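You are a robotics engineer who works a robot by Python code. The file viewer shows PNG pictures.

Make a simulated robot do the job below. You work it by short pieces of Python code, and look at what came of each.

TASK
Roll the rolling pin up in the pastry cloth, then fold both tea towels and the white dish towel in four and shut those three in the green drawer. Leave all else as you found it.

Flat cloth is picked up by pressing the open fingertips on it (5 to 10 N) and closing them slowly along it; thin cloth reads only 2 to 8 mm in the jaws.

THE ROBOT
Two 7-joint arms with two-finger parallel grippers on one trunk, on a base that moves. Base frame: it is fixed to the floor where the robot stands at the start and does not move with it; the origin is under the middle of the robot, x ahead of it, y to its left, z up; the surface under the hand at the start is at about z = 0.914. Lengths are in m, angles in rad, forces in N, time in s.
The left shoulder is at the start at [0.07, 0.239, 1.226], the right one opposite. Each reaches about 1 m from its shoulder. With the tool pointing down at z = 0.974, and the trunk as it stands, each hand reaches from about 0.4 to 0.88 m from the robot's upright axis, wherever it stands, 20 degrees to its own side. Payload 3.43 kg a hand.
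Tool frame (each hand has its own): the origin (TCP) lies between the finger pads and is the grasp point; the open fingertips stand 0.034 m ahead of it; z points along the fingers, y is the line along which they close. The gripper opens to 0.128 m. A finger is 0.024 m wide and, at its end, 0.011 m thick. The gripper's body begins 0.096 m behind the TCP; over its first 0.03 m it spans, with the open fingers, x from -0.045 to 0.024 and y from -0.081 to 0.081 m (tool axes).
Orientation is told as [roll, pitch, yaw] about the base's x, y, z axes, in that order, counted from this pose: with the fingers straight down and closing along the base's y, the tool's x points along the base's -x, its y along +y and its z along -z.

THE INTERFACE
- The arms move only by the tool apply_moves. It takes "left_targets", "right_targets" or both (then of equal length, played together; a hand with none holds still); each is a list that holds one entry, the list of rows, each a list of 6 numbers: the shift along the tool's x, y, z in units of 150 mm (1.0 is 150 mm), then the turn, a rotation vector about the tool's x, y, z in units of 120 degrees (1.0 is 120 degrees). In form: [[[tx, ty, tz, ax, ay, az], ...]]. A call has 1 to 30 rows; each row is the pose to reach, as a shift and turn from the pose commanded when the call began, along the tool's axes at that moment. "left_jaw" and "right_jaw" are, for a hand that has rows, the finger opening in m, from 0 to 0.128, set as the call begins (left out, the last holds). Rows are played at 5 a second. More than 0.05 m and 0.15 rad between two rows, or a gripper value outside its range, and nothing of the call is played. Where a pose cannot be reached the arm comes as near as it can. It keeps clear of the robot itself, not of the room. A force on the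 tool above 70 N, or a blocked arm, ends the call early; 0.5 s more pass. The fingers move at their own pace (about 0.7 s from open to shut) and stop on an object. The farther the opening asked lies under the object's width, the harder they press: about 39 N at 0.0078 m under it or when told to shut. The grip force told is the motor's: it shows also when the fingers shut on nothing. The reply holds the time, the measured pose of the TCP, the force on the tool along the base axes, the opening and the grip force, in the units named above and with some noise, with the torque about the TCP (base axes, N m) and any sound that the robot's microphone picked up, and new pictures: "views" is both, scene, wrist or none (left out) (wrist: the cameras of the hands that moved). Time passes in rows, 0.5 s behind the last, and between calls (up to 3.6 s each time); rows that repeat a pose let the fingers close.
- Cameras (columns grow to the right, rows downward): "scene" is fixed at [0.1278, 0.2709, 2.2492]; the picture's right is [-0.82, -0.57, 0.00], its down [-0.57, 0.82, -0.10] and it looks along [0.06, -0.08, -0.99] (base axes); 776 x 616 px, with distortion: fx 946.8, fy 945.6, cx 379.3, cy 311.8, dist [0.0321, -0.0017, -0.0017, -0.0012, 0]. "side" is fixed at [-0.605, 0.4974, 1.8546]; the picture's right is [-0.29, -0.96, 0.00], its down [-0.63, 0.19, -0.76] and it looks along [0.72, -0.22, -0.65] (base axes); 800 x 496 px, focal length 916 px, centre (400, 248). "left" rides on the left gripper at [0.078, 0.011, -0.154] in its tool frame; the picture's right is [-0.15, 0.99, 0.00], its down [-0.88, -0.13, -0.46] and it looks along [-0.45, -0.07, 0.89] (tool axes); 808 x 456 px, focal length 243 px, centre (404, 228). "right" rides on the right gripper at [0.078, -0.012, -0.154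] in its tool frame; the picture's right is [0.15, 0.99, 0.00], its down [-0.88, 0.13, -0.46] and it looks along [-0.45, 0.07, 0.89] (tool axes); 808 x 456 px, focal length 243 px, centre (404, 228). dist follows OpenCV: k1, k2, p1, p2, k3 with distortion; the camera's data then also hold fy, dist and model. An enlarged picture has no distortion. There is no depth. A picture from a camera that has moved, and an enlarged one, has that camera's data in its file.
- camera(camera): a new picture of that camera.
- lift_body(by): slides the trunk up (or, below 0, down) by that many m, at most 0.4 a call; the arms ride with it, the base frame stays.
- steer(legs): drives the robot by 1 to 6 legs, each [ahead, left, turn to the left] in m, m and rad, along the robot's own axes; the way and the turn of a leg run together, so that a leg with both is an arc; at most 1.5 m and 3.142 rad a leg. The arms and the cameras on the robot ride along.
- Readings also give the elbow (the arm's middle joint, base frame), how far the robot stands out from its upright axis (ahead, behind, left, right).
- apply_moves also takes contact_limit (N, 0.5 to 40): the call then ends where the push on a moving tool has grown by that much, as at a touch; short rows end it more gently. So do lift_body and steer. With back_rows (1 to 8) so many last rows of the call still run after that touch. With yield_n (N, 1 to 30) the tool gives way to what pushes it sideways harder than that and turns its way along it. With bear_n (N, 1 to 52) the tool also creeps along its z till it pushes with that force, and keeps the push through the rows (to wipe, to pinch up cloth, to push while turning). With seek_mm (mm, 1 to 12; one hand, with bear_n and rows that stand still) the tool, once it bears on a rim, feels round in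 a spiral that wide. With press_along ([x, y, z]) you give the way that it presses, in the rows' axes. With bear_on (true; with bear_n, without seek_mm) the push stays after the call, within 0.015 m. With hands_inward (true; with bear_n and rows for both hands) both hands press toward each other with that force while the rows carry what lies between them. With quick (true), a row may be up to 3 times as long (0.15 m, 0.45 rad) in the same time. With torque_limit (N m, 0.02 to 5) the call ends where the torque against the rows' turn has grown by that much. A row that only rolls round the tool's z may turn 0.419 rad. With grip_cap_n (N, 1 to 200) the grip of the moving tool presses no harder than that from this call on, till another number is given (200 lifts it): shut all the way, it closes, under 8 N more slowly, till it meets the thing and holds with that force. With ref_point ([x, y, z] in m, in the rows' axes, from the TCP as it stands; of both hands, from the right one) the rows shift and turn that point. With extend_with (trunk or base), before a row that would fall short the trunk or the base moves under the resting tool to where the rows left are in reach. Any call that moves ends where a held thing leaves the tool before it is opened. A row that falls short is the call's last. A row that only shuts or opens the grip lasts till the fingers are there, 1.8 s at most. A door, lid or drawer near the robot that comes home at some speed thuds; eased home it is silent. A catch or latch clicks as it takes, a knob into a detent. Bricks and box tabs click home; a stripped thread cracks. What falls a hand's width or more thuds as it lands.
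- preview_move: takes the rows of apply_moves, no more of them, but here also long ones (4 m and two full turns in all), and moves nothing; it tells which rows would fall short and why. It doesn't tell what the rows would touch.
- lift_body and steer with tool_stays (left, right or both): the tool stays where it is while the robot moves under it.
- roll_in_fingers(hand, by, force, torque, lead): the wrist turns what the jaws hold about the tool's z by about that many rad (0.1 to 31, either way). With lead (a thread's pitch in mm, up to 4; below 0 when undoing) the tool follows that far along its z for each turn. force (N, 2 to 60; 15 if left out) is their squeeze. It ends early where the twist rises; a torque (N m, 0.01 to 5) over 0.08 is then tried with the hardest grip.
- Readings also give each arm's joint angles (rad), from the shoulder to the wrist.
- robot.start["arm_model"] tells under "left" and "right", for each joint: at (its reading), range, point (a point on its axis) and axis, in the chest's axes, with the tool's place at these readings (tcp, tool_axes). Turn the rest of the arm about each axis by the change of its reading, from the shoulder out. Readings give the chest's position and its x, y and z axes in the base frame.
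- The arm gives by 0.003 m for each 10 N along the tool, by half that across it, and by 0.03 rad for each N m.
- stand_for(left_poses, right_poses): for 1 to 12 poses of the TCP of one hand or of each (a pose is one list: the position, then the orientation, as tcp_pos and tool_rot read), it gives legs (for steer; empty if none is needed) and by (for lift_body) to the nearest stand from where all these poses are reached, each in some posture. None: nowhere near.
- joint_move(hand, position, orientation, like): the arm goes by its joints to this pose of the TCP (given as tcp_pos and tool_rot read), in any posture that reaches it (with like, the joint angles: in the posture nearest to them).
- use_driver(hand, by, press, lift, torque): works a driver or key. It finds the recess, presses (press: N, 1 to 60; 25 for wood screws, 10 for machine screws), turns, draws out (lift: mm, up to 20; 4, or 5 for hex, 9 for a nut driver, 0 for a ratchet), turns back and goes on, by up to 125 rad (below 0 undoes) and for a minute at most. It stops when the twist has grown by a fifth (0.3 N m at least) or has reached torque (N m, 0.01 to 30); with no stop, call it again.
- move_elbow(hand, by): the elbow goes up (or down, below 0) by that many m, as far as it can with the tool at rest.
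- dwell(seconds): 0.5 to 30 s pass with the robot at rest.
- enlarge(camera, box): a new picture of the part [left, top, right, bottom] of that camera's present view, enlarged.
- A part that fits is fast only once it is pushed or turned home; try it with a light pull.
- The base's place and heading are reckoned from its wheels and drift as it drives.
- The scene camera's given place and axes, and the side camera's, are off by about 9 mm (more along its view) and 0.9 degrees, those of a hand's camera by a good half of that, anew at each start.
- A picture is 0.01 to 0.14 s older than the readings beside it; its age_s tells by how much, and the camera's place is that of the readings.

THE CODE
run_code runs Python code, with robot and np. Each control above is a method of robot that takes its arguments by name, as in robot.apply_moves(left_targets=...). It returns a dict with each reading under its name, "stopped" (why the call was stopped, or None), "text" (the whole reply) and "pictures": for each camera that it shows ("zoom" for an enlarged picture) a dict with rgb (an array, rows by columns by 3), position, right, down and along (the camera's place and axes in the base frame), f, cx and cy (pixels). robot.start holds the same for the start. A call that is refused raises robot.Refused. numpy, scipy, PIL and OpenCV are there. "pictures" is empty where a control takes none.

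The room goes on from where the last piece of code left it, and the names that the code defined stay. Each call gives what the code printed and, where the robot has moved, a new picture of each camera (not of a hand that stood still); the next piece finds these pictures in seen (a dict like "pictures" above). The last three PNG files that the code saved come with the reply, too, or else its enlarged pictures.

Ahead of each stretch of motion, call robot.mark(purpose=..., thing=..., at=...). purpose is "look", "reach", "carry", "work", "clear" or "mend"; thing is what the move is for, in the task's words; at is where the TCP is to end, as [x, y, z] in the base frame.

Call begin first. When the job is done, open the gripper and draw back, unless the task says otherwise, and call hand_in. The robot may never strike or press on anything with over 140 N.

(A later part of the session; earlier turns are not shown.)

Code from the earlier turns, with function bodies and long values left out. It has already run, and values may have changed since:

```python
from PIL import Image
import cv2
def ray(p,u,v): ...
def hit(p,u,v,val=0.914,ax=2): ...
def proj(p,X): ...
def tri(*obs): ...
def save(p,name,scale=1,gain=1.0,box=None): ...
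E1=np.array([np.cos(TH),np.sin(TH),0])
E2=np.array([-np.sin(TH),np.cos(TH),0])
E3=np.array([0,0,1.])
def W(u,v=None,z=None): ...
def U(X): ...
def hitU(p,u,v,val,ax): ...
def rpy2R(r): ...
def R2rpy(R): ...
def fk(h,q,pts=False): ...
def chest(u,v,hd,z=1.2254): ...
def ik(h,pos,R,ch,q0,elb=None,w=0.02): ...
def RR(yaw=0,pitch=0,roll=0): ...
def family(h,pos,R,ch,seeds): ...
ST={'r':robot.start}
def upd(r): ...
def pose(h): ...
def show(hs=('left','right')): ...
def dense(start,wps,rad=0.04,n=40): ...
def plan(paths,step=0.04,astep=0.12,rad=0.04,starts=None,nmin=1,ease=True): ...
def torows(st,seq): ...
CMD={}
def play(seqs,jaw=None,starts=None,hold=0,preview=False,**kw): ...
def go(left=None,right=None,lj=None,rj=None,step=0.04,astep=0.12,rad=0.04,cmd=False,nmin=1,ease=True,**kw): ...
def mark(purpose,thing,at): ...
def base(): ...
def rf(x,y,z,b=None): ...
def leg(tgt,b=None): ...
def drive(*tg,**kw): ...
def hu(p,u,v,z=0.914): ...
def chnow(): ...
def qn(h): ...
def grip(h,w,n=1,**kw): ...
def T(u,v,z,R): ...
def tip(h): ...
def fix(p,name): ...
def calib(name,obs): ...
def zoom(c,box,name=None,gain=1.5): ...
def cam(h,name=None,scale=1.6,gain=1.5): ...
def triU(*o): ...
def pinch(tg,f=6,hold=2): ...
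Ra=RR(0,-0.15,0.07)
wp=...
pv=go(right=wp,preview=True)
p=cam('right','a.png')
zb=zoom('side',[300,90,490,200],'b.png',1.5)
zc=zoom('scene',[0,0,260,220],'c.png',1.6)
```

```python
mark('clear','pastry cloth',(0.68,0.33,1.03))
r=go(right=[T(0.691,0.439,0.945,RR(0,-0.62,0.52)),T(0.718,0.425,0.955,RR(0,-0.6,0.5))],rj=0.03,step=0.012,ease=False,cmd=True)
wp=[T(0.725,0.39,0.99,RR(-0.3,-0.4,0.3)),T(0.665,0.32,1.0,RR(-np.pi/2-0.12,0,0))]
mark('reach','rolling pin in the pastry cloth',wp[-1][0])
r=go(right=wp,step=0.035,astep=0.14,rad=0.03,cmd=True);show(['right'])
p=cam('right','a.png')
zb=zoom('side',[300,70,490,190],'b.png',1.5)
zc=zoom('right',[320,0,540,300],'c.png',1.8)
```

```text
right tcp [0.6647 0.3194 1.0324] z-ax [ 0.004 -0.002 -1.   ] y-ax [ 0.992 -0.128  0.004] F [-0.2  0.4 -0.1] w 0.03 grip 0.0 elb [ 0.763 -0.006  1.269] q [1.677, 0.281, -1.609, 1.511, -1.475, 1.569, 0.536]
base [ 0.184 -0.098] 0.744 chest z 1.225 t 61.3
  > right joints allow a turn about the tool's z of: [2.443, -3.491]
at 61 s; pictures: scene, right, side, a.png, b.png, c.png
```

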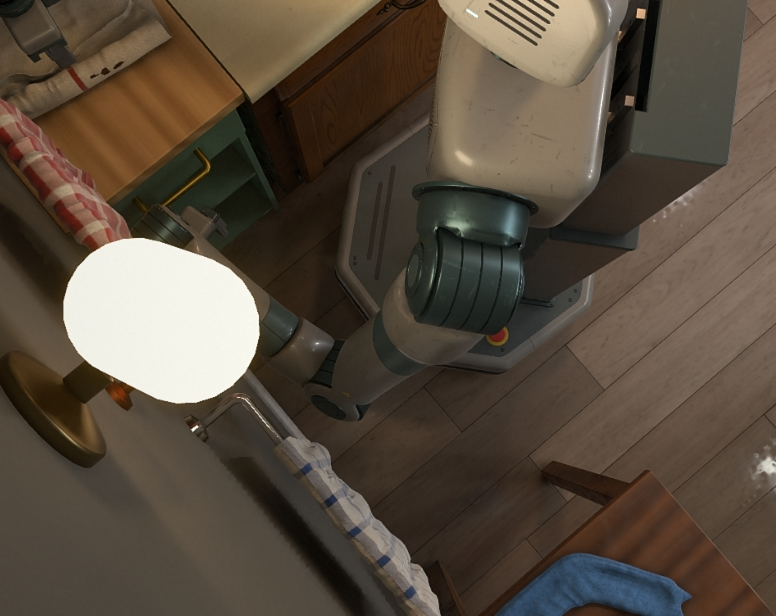

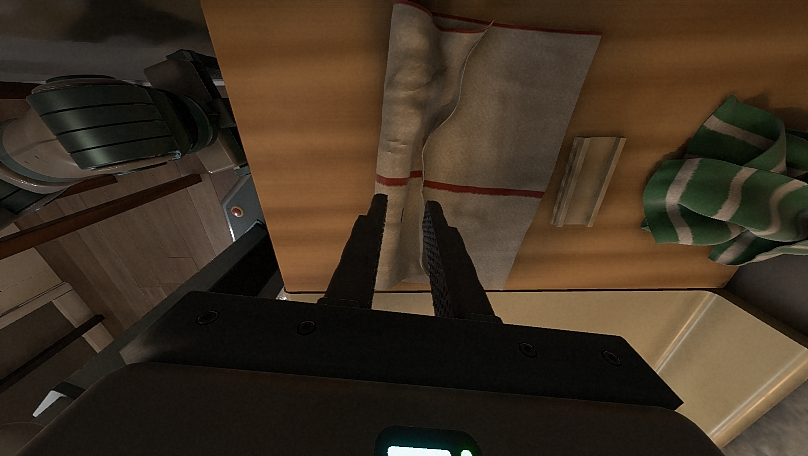

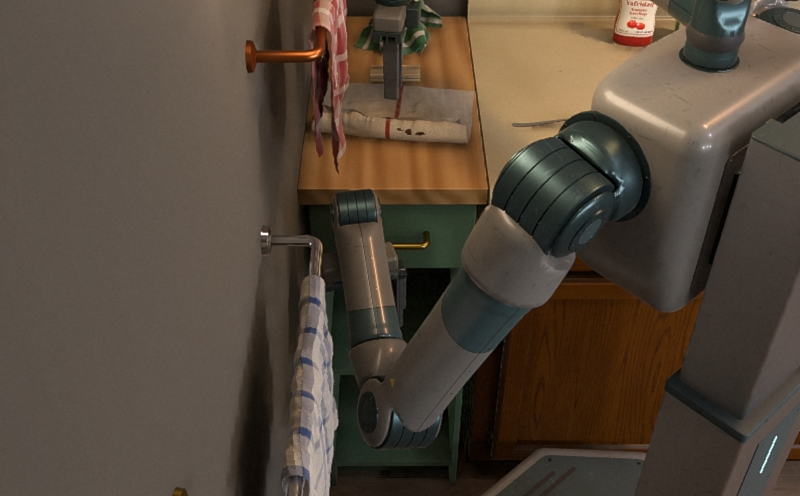

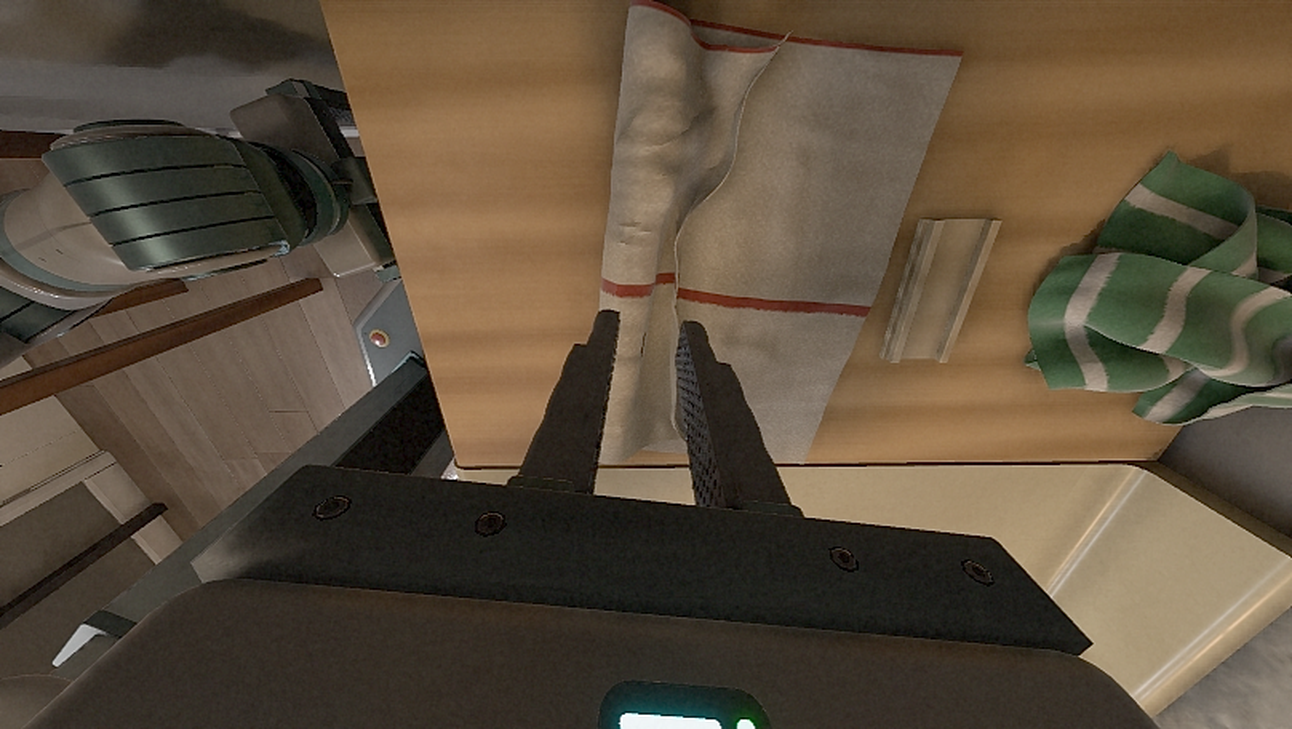

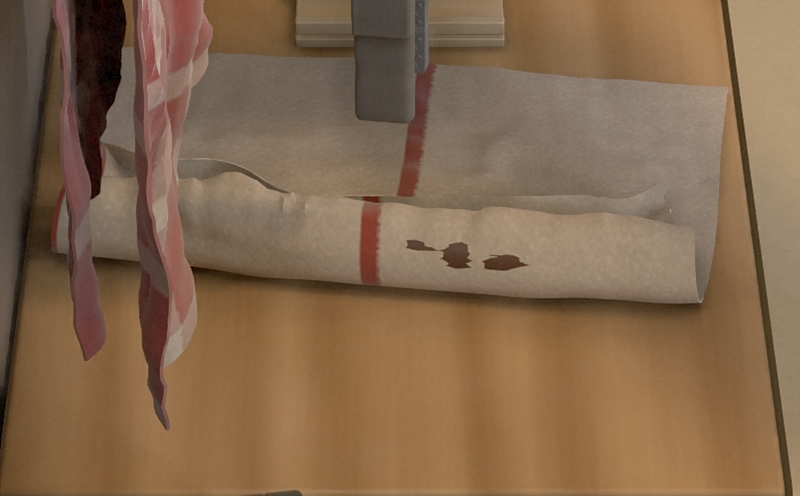

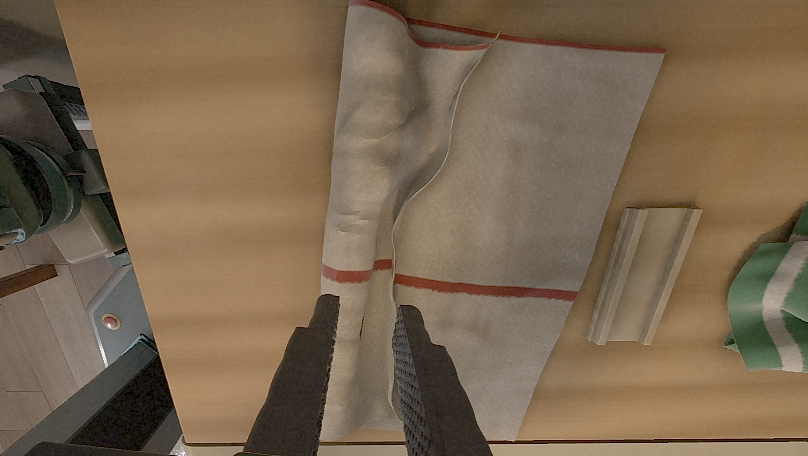

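```python
from PIL import ImageDraw
def ortho(p,u0,u1,v0,v1,z=0.917,res=0.0006,name='a.png',gain=1.6,grid=0.05,pts=()):
    "top view: up is +u, left is +v"
    us=np.arange(u1,u0,-res);vs=np.arange(v1,v0,-res);V,Uu=np.meshgrid(vs,us)
    X=Uu[...,None]*E1+V[...,None]*E2+z*E3-np.array(p['position'])
    d=X@np.array(p['along']);x=X@np.array(p['right'])/d;y=X@np.array(p['down'])/d
    mx=(p['cx']+p['f']*x).astype(np.float32);my=(p['cy']+p.get('fy',p['f'])*y).astype(np.float32);mx[d<=0]=-9
    a=cv2.remap(np.ascontiguousarray(p['rgb']),mx,my,cv2.INTER_CUBIC)
    im=Image.fromarray(np.clip(255*(a/255.)**(1/gain),0,255).astype(np.uint8));dr=ImageDraw.Draw(im,'RGBA')
    for u in np.arange(np.ceil(u0/grid)*grid,u1,grid):
        y=(u1-u)/res;dr.line([(0,y),(im.width,y)],fill=(0,255,255,70));dr.text((2,y),'%.2f'%u,fill=(0,255,255,255))
    for v in np.arange(np.ceil(v0/grid)*grid,v1,grid):
        x=(v1-v)/res;dr.line([(x,0),(x,im.height)],fill=(0,255,255,70));dr.text((x+2,2),'%.2f'%v,fill=(0,255,255,255))
    for q in pts:
        x,y=(v1-q[1])/res,(u1-q[0])/res;dr.ellipse([x-4,y-4,x+4,y+4],outline=(255,0,255,255))
    if name:im.save(name)
    return im
ortho(zc,0.58,0.9,0.12,0.5,0.925,0.0004,'a.png')
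print('lip at red',triU((zc,393,264),(zb,373,198)))
print('L tail corner',triU((zc,499,34),(zb,102,141)))
print('R tail corner',triU((zc,401,415),(zb,662,185)))
print('red on top rear',triU((zc,323,272),(zb,371,262)))
print('far corners',hu(zc,665,50,0.917),hu(zc,577,296,0.917),hu(zb,728,87,0.917))
print('rear line',[hu(zc,*q,0.93) for q in [(349,5),(333,160),(322,272)]],hu(zb,698,301,0.92),hu(zb,55,250,0.92))
zoom('scene',[0,0,200,150],'c.png',1.6);
```

```text
lip at red (array([0.6856, 0.3294, 0.9291]), [0.0015, 0.0015])
L tail corner (array([0.7371, 0.4563, 0.9252]), [0.0032, 0.0032])
R tail corner (array([0.6994, 0.1991, 0.9299]), [0.0006, 0.0006])
red on top rear (array([0.6357, 0.3261, 0.9296]), [0.0016, 0.0016])
far corners [0.838  0.4562 0.917 ] [0.8291 0.3055 0.917 ] [0.8063 0.1632 0.917 ]
rear line [array([0.6545, 0.4689, 0.93  ]), array([0.6445, 0.3955, 0.93  ]), array([0.6353, 0.3246, 0.93  ])] [0.6235 0.185  0.92  ] [0.6539 0.4677 0.92  ]
at 61 s; pictures: a.png, c.png
```

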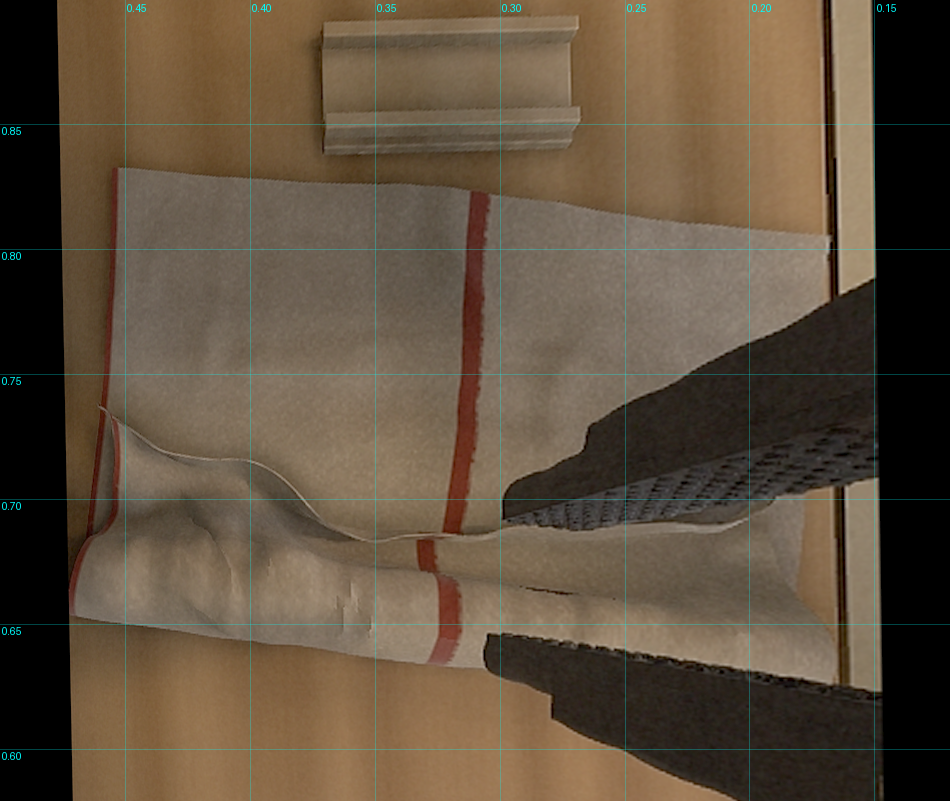

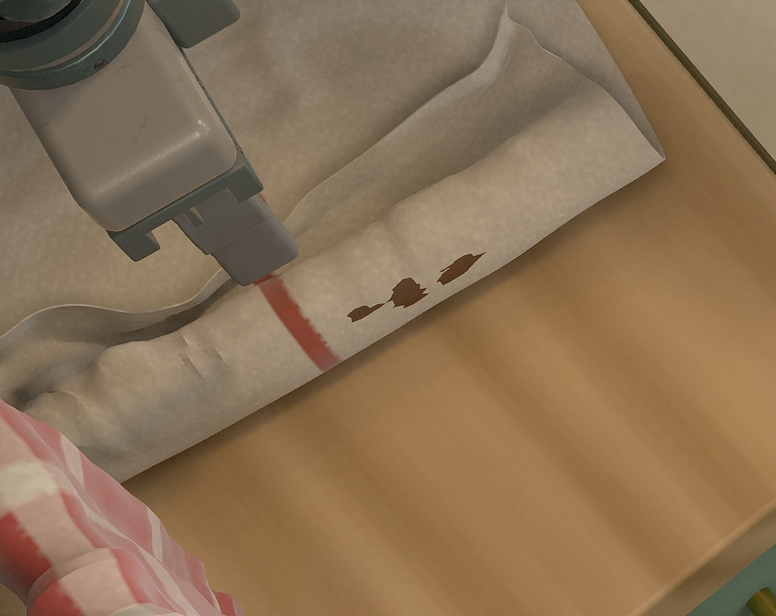

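```python
def stroke_path(cu,cv,yaw,rho,zc,b=0.03,al=0.55,be=0.7,R=None,ds=0.011):
    d=np.array([np.cos(yaw),np.sin(yaw)]);R=RR(-np.pi/2+yaw) if R is None else R;pts=[]
    for t in np.linspace(-al,0,12):pts.append((rho*(t+al)+rho*np.sin(t)-b/2,rho*np.cos(t)))
    for t in np.linspace(0,be,12):pts.append((rho*al+b+rho*t+rho*np.sin(t)+b/2,rho*np.cos(t)))
    pts=np.array(pts);n=int(np.ceil((pts[-1,0]-pts[0,0])/ds));xs=np.linspace(pts[0,0],pts[-1,0],n+1);zs=np.interp(xs,pts[:,0],pts[:,1])
    return [T(cu+x*d[0],cv+x*d[1],zc+z,R) for x,z in zip(xs,zs)],rho*(al+be)+b
def seq(wps): return [(W(p),R) for p,R in wps]
sp,adv=stroke_path(0.652,0.324,-0.115,0.0175,0.9325);print(adv,sp[0][0],sp[-1][0])
mark('work','rolling pin in the pastry cloth',sp[-1][0])
up=np.array([0,0,1.])
r=go(right=[(sp[0][0]+0.02*up,sp[0][1]),(sp[0][0]+0.002*up,sp[0][1])],rj=0.012,step=0.02,rad=0.015)
s=seq([(p+0.002*up,R) for p,R in sp])
r=play({'right':[s[0]]*2+s[1:]},starts={'right':CMD['right']},bear_n=4);CMD.pop('right',None);show(['right']);print(tip('right'),sp[-1][0][2]-0.034)
p=cam('right','a.png')
zb=zoom('side',[300,70,490,190],'b.png',1.5)
zc=zoom('right',[280,0,560,300],'c.png',1.8)
```

```text
0.051875000000000004 [0.628  0.3268 0.9814] [0.7296 0.315  0.9799]
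right tcp [0.7297 0.3159 0.9704] z-ax [-0.005  0.001 -1.   ] y-ax [ 0.994 -0.109 -0.005] F [-0.6 -0.1 -0.4] w 0.012 grip 0.0 elb [ 0.776 -0.022  1.23 ] q [1.588, 0.326, -1.644, 1.389, -1.541, 1.503, 0.349]
base [ 0.184 -0.098] 0.744 chest z 1.225 t 65.7
  > right joints allow a turn about the tool's z of: [2.618, -3.316]
[0.7295 0.3159 0.9364] 0.9458847382774785
at 66 s; pictures: scene, right, side, a.png, b.png, c.png
```

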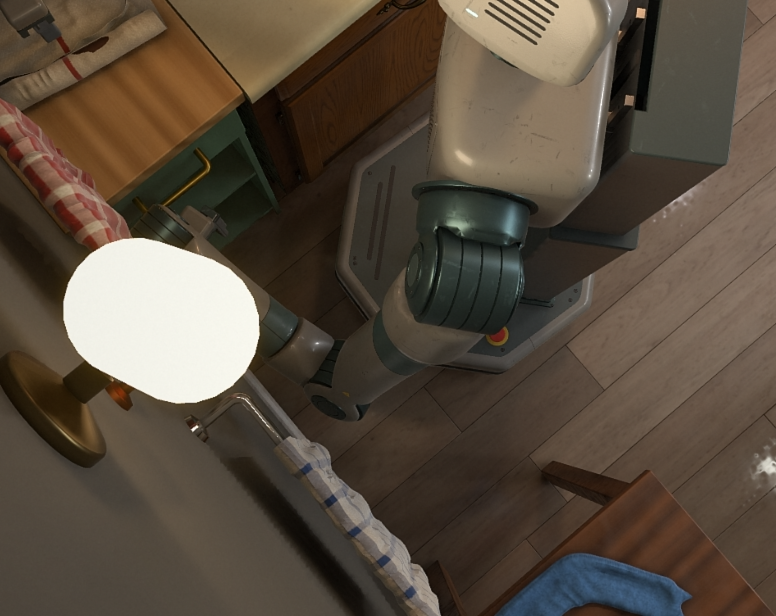

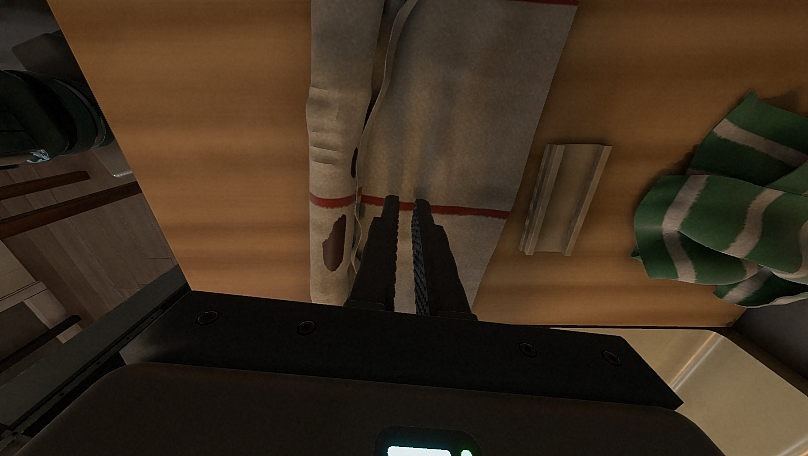

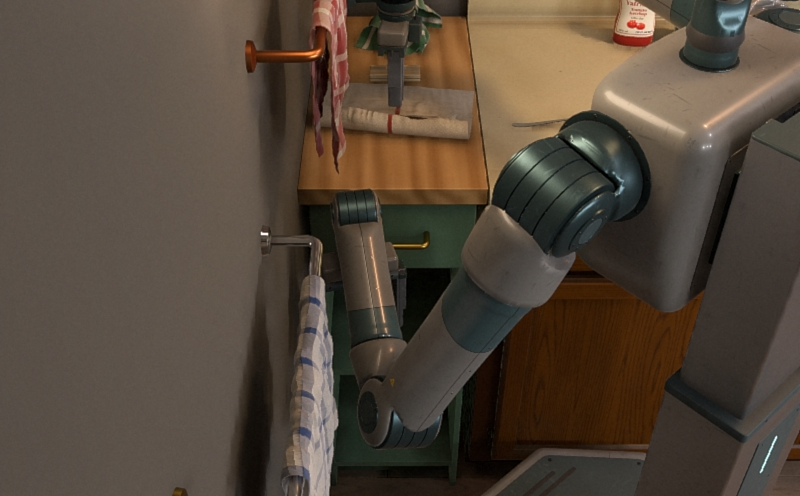

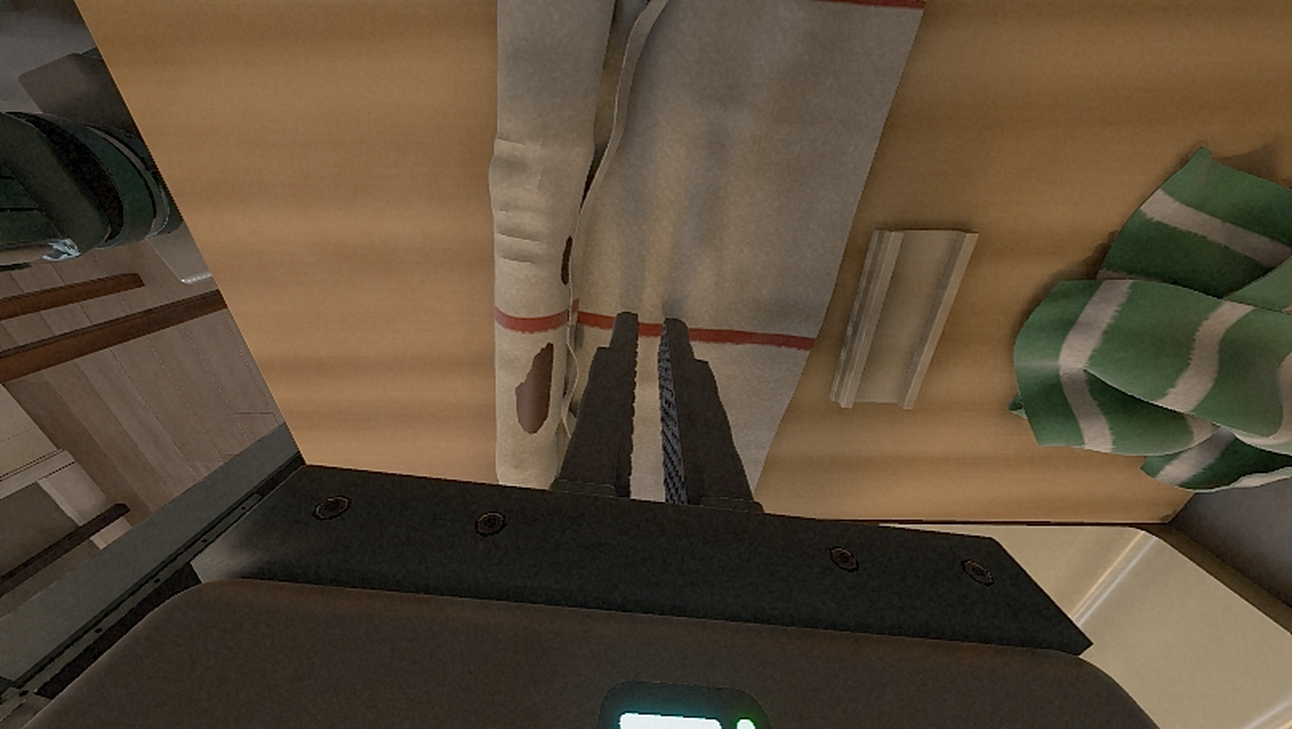

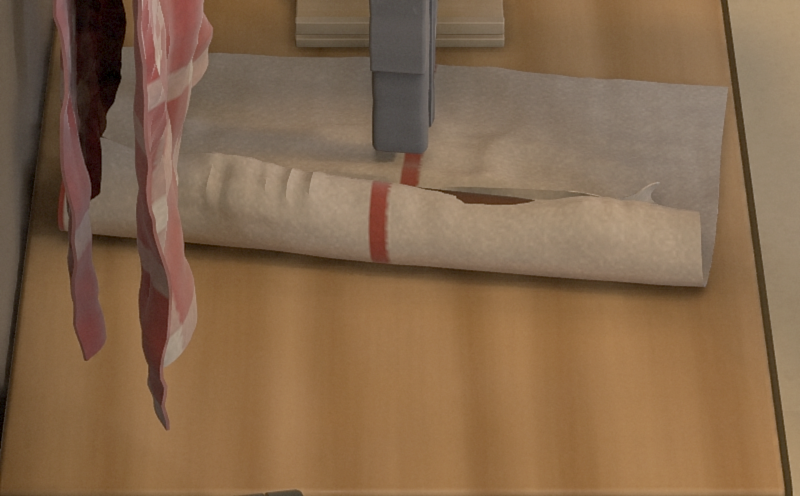

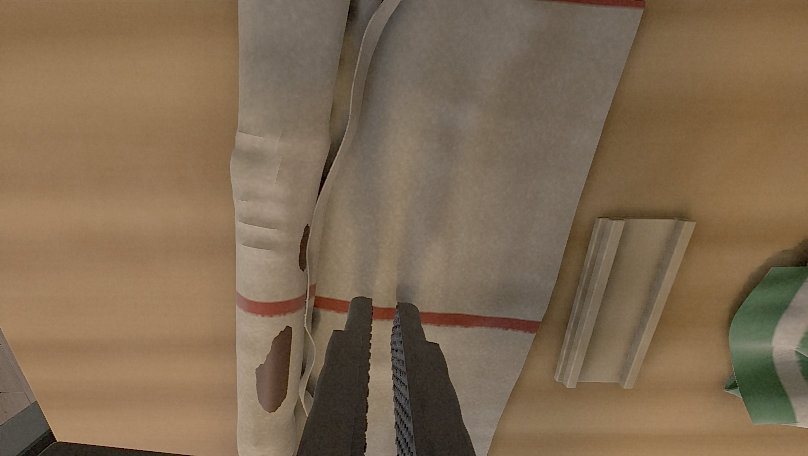

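```python
ortho(p,0.60,0.86,0.18,0.48,0.932,0.0004,'a.png')
print('rear',[hu(zc,*q,0.93) for q in [(239,5),(232,160),(237,297),(238,440)]])
print('front',[hu(zc,*q,0.93) for q in [(349,5),(326,160),(307,297),(297,430)]])
zoom('right',[290,100,400,290],'b.png',2.0);zoom('scene',[0,0,200,150],'c.png',1.6);
print(ST['r']['text'])
```

```text
rear [array([0.6681, 0.4463, 0.93  ]), array([0.6572, 0.3901, 0.93  ]), array([0.6502, 0.3219, 0.93  ]), array([0.6367, 0.2188, 0.93  ])]
front [array([0.7124, 0.4479, 0.93  ]), array([0.7016, 0.3918, 0.93  ]), array([0.6891, 0.3234, 0.93  ]), array([0.6775, 0.2292, 0.93  ])]
time_s: 65.7
left_tcp_pos: [0.4886, 0.2393, 0.7039]
left_tool_rot: [-0.002, 0.002, -0.003]
left_ft_force: [-0.5, -0.4, -0.4]
left_moment: [0.07, -0.11, 0.02]
left_width: 0.128
left_finger_force: 0.0
left_joint angles: [0.237, 0.311, -0.433, 1.93, 0.415, -1.991, 0.101]
left_elbow: [0.1669, 0.258, 0.832]
right_tcp_pos: [0.7903, 0.0873, 0.9704]
right_tool_rot: [-0.005, 0.0, -1.979]
right_ft_force: [-0.6, 0.1, -0.4]
right_moment: [-0.02, -0.11, 0.01]
right_width: 0.012
right_finger_force: 0.0
right_joint angles: [1.588, 0.326, -1.644, 1.389, -1.541, 1.503, 0.349]
right_elbow: [0.735, -0.249, 1.23]
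right joints allow a turn about the tool's z of: [2.618, -3.316]
trunk travel left (down, up): [-0.705, 0.235]
robot x, y, heading: [0.147, -0.1478, 0.446]
stands out: [0.76, 0.3, 0.43, 0.42]
chest position: [0.1506, -0.1465, 1.225]
chest axes: [[0.9001, 0.4356, -0.004], [-0.4356, 0.9001, -0.0002], [0.0035, 0.002, 1.0]]
at 66 s; pictures: a.png, b.png, c.png
```

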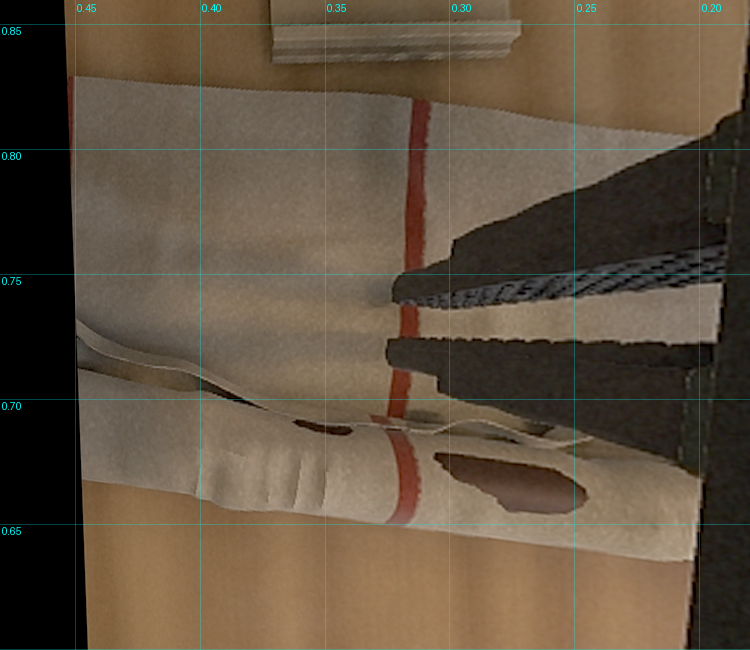

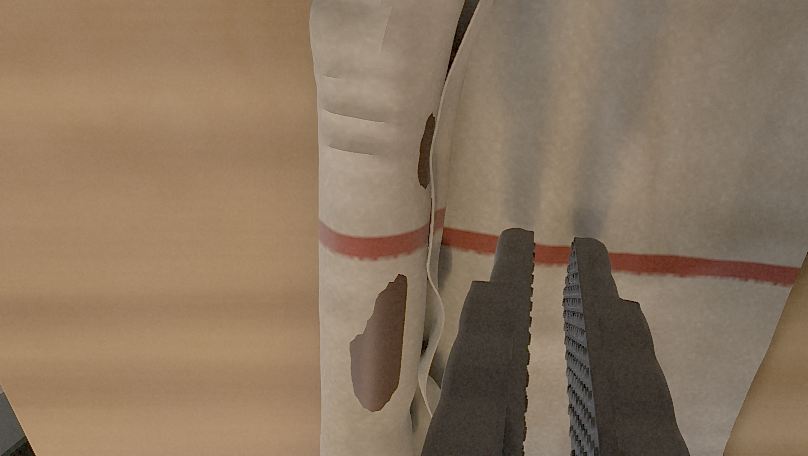

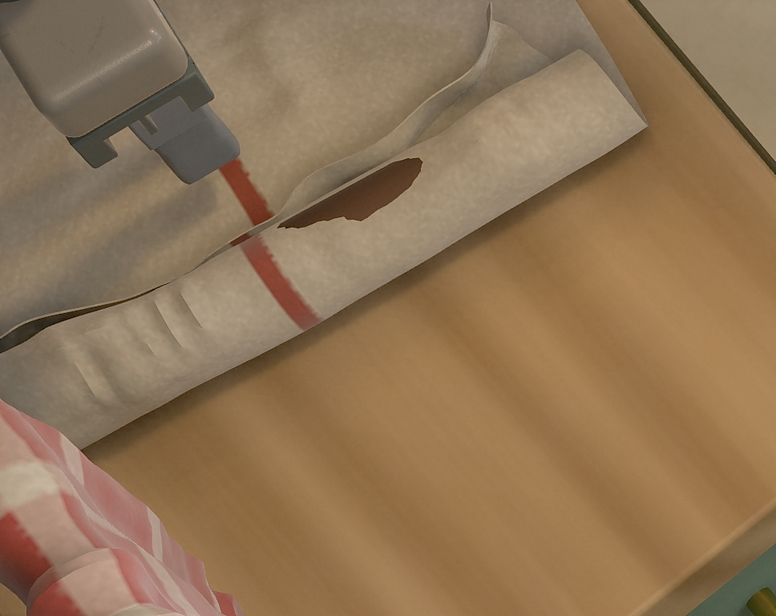

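```python
sp,adv=stroke_path(0.669,0.322,-0.125,0.018,0.9325,b=0.028,al=0.6,be=0.05,ds=0.009);print(adv,sp[0][0],sp[-1][0])
mark('work','rolling pin in the pastry cloth',sp[-1][0])
R_=sp[0][1]
r=go(right=[T(0.725,0.316,0.968,R_),(sp[0][0]+0.02*up,R_),(sp[0][0]+0.002*up,R_)],step=0.025,rad=0.012)
s=seq([(p+0.002*up,R) for p,R in sp])
r=play({'right':[s[0]]*2+s[1:]},starts={'right':CMD['right']},bear_n=6);CMD.pop('right',None);show(['right']);print(tip('right'),sp[-1][0][2]-0.034)
p=cam('right');ortho(p,0.60,0.86,0.18,0.48,0.932,0.0004,'a.png')
zb=zoom('side',[300,70,490,190],'b.png',1.5)
zc=zoom('right',[280,0,560,300],'c.png',1.8)
```

```text
0.0397 [0.645  0.325  0.9814] [0.7232 0.3152 0.9845]
right tcp [0.7236 0.3145 0.9815] z-ax [-0.003 -0.005 -1.   ] y-ax [ 0.992 -0.125 -0.002] F [ 0.6 -0.1  5. ] w 0.0116 grip 0.0 elb [ 0.774 -0.021  1.235] q [1.599, 0.325, -1.632, 1.405, -1.536, 1.525, 0.384]
base [ 0.184  -0.0981] 0.744 chest z 1.225 t 70.1
  > right joints allow a turn about the tool's z of: [2.618, -3.316]
[0.7235 0.3144 0.9475] 0.9504775046871093
at 70 s; pictures: scene, right, side, a.png, b.png, c.png
```

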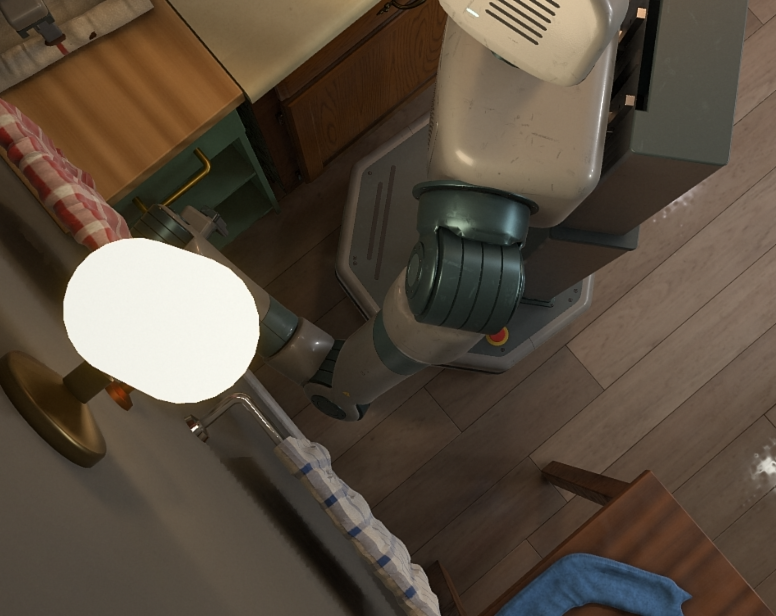

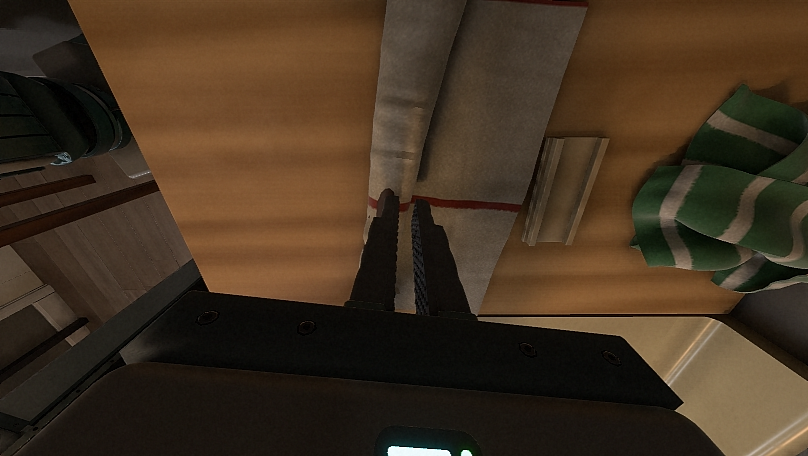

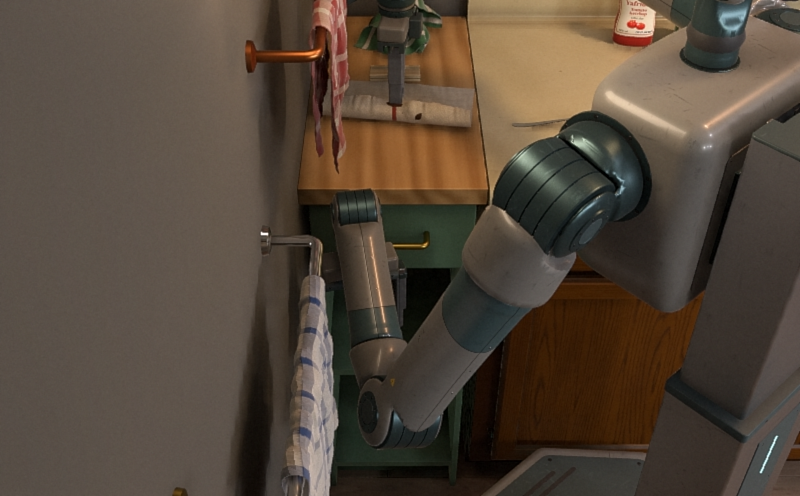

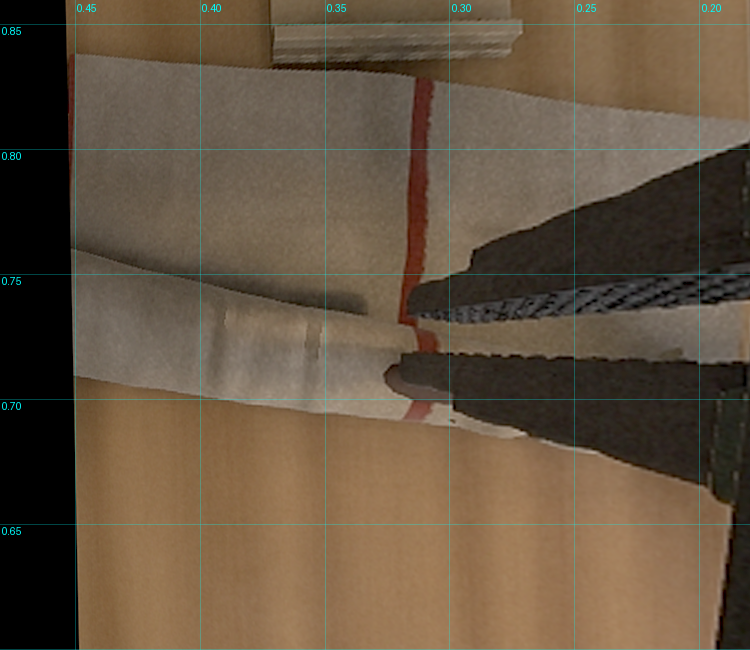

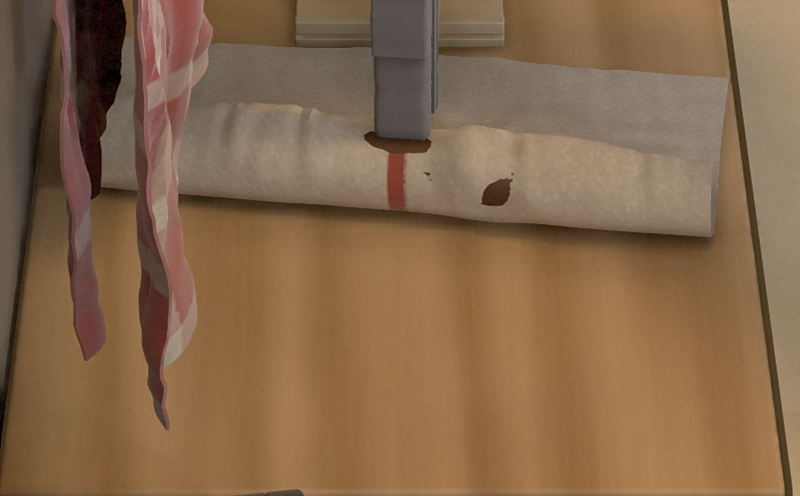

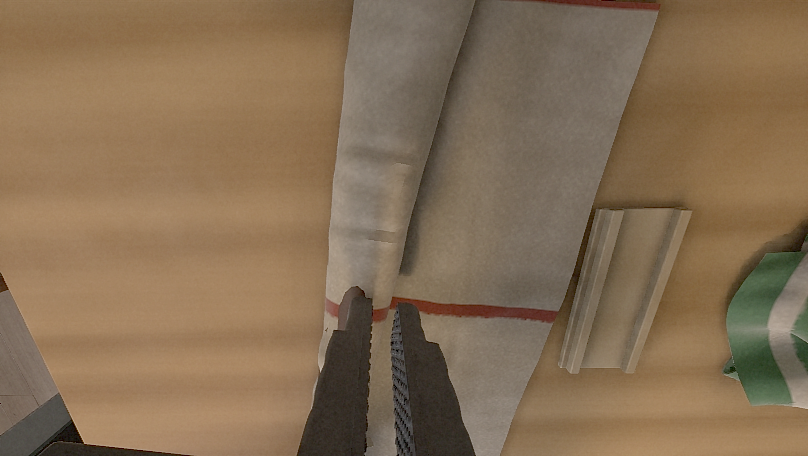

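```python
yaw=-0.135;d=np.array([np.cos(yaw),np.sin(yaw),0]);p0,R0_=pose('right');p0=U(p0);rho=0.018
s=seq([(p0+d*rho*(t+np.sin(t))+up*rho*(np.cos(t)-1),R0_) for t in (0.2,0.4,0.58,0.72)])
r=play({'right':s},bear_n=5);show(['right']);print(tip('right'))
p=cam('right');ortho(p,0.60,0.86,0.18,0.48,0.932,0.0004,'a.png')
t=tip('right');R_=RR(-np.pi/2+yaw)
r=go(right=[T(t[0]+0.003,t[1],0.972,R_),T(0.70,0.317,0.972,R_)],step=0.02,rad=0.012)
p=cam('right');ortho(p,0.60,0.86,0.18,0.48,0.932,0.0004,'b.png')
zb=zoom('side',[300,60,490,170],'c.png',1.5)
```

```text
right tcp [0.748  0.3107 0.9771] z-ax [-0.002 -0.003 -1.   ] y-ax [ 0.992 -0.127 -0.002] F [0.2 0.1 2.4] w 0.0116 grip 0.2 elb [ 0.779 -0.028  1.232] q [1.592, 0.344, -1.634, 1.363, -1.541, 1.52, 0.323]
base [ 0.1839 -0.0981] 0.744 chest z 1.225 t 71.4
  > right joints allow a turn about the tool's z of: [2.618, -3.316]
[0.7479 0.3106 0.9431]
at 73 s; pictures: scene, right, side, a.png, b.png, c.png
```

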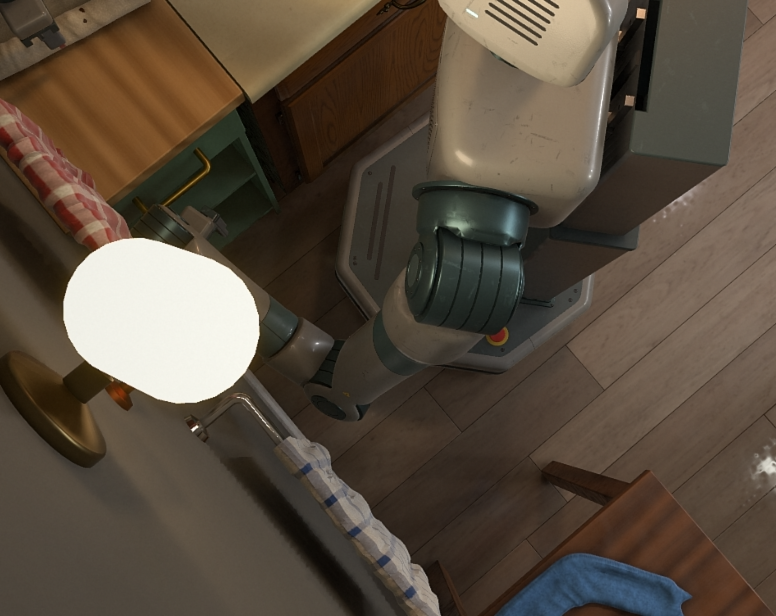

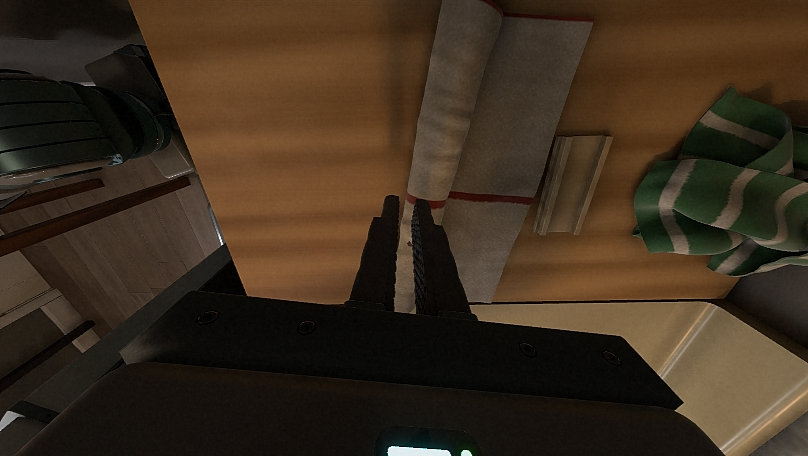

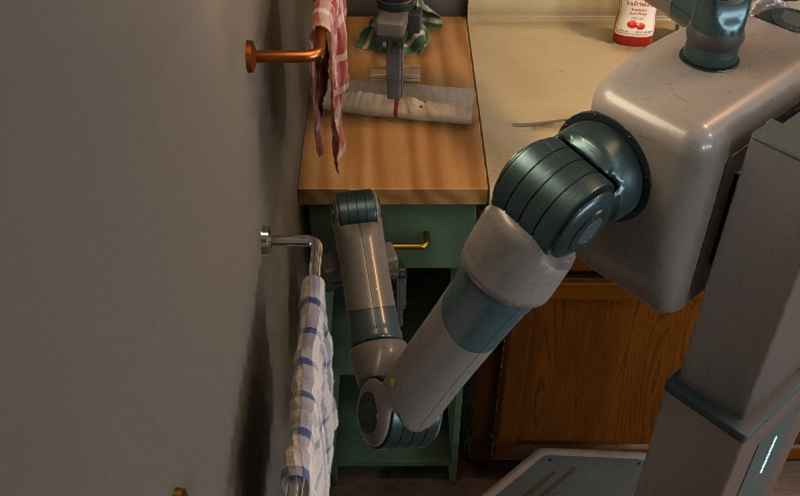

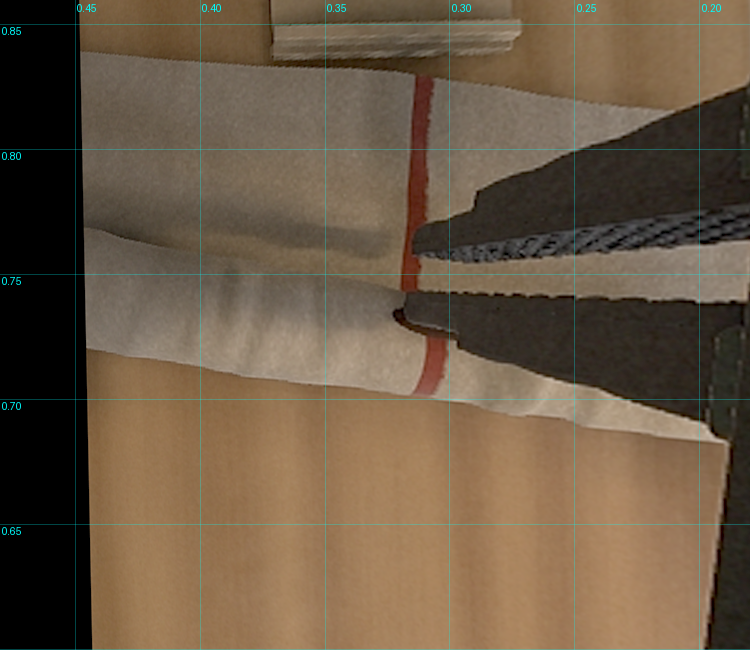

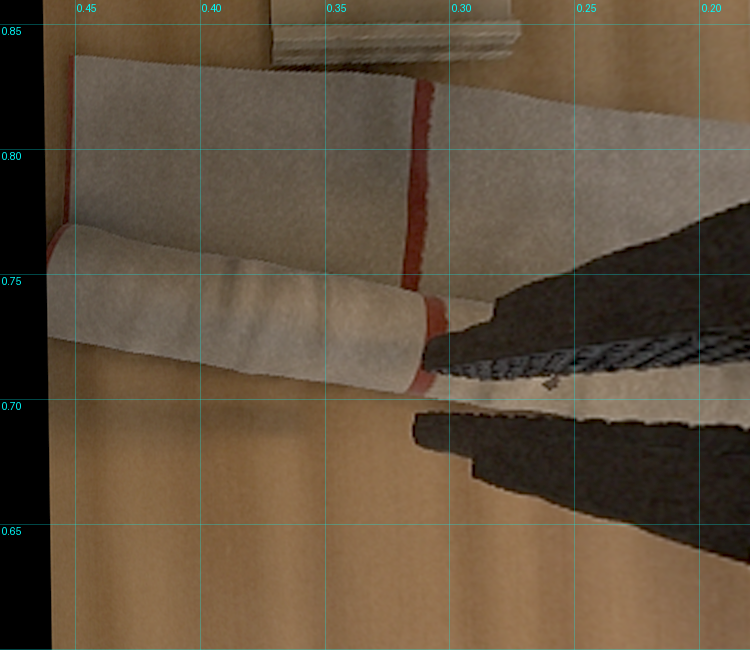

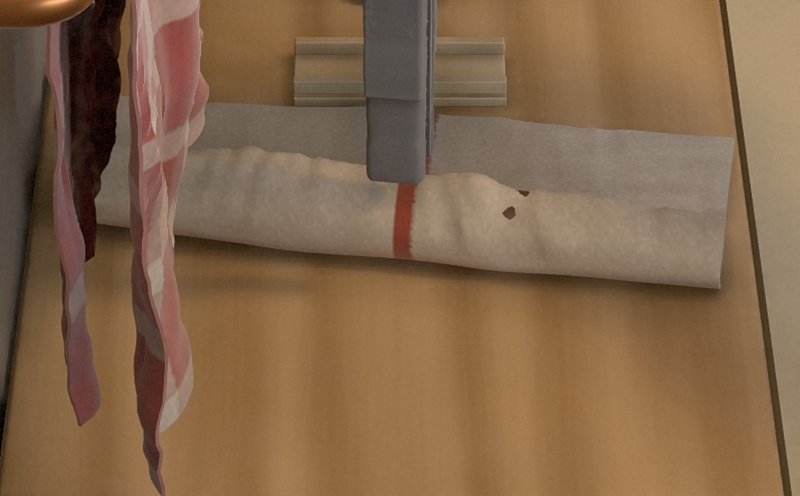

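```python
R_=RR(-np.pi/2-0.16)
mark('work','rolling pin in the pastry cloth',T(0.722,0.313,0.9225,R_)[0])
r=go(right=[T(0.722,0.313,0.965,R_),T(0.722,0.313,0.9225,R_)],rj=0.062,step=0.014,rad=0.008,cmd=True)
r=grip('right',0.0,grip_cap_n=12);show(['right'])
p=cam('right');ortho(p,0.60,0.86,0.18,0.48,0.932,0.0004,'a.png')
R2=RR(-np.pi/2-0.03,-0.12)
r=go(right=[T(0.70,0.315,0.925,RR(-np.pi/2-0.11,-0.05)),T(0.668,0.317,0.9238,R2)],step=0.014,astep=0.05,cmd=True);show(['right'])
p=cam('right');ortho(p,0.60,0.86,0.18,0.48,0.932,0.0004,'b.png')
zb=zoom('side',[300,60,490,170],'c.png',1.5)
```

```text
right tcp [0.7219 0.3136 0.9553] z-ax [ 0.004 -0.001 -1.   ] y-ax [ 0.988 -0.153  0.004] F [0.1 0.3 0.2] w 0.034 grip 11.2 elb [ 0.776 -0.022  1.219] q [1.562, 0.328, -1.642, 1.417, -1.574, 1.496, 0.422]
base [ 0.184 -0.098] 0.744 chest z 1.225 t 76.9
  > right joints allow a turn about the tool's z of: [2.443, -3.316]
right tcp [0.6719 0.3176 0.9555] z-ax [-0.115 -0.004 -0.993] y-ax [ 0.993 -0.026 -0.115] F [ 0.1  0.1 -0.3] w 0.034 grip 11.0 elb [ 0.771 -0.015  1.208] q [1.532, 0.307, -1.597, 1.449, -1.496, 1.492, 0.342]
base [ 0.184 -0.098] 0.744 chest z 1.225 t 78.4
  > right joints allow a turn about the tool's z of: [2.618, -3.316]
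at 78 s; pictures: scene, right, side, a.png, b.png, c.png
```

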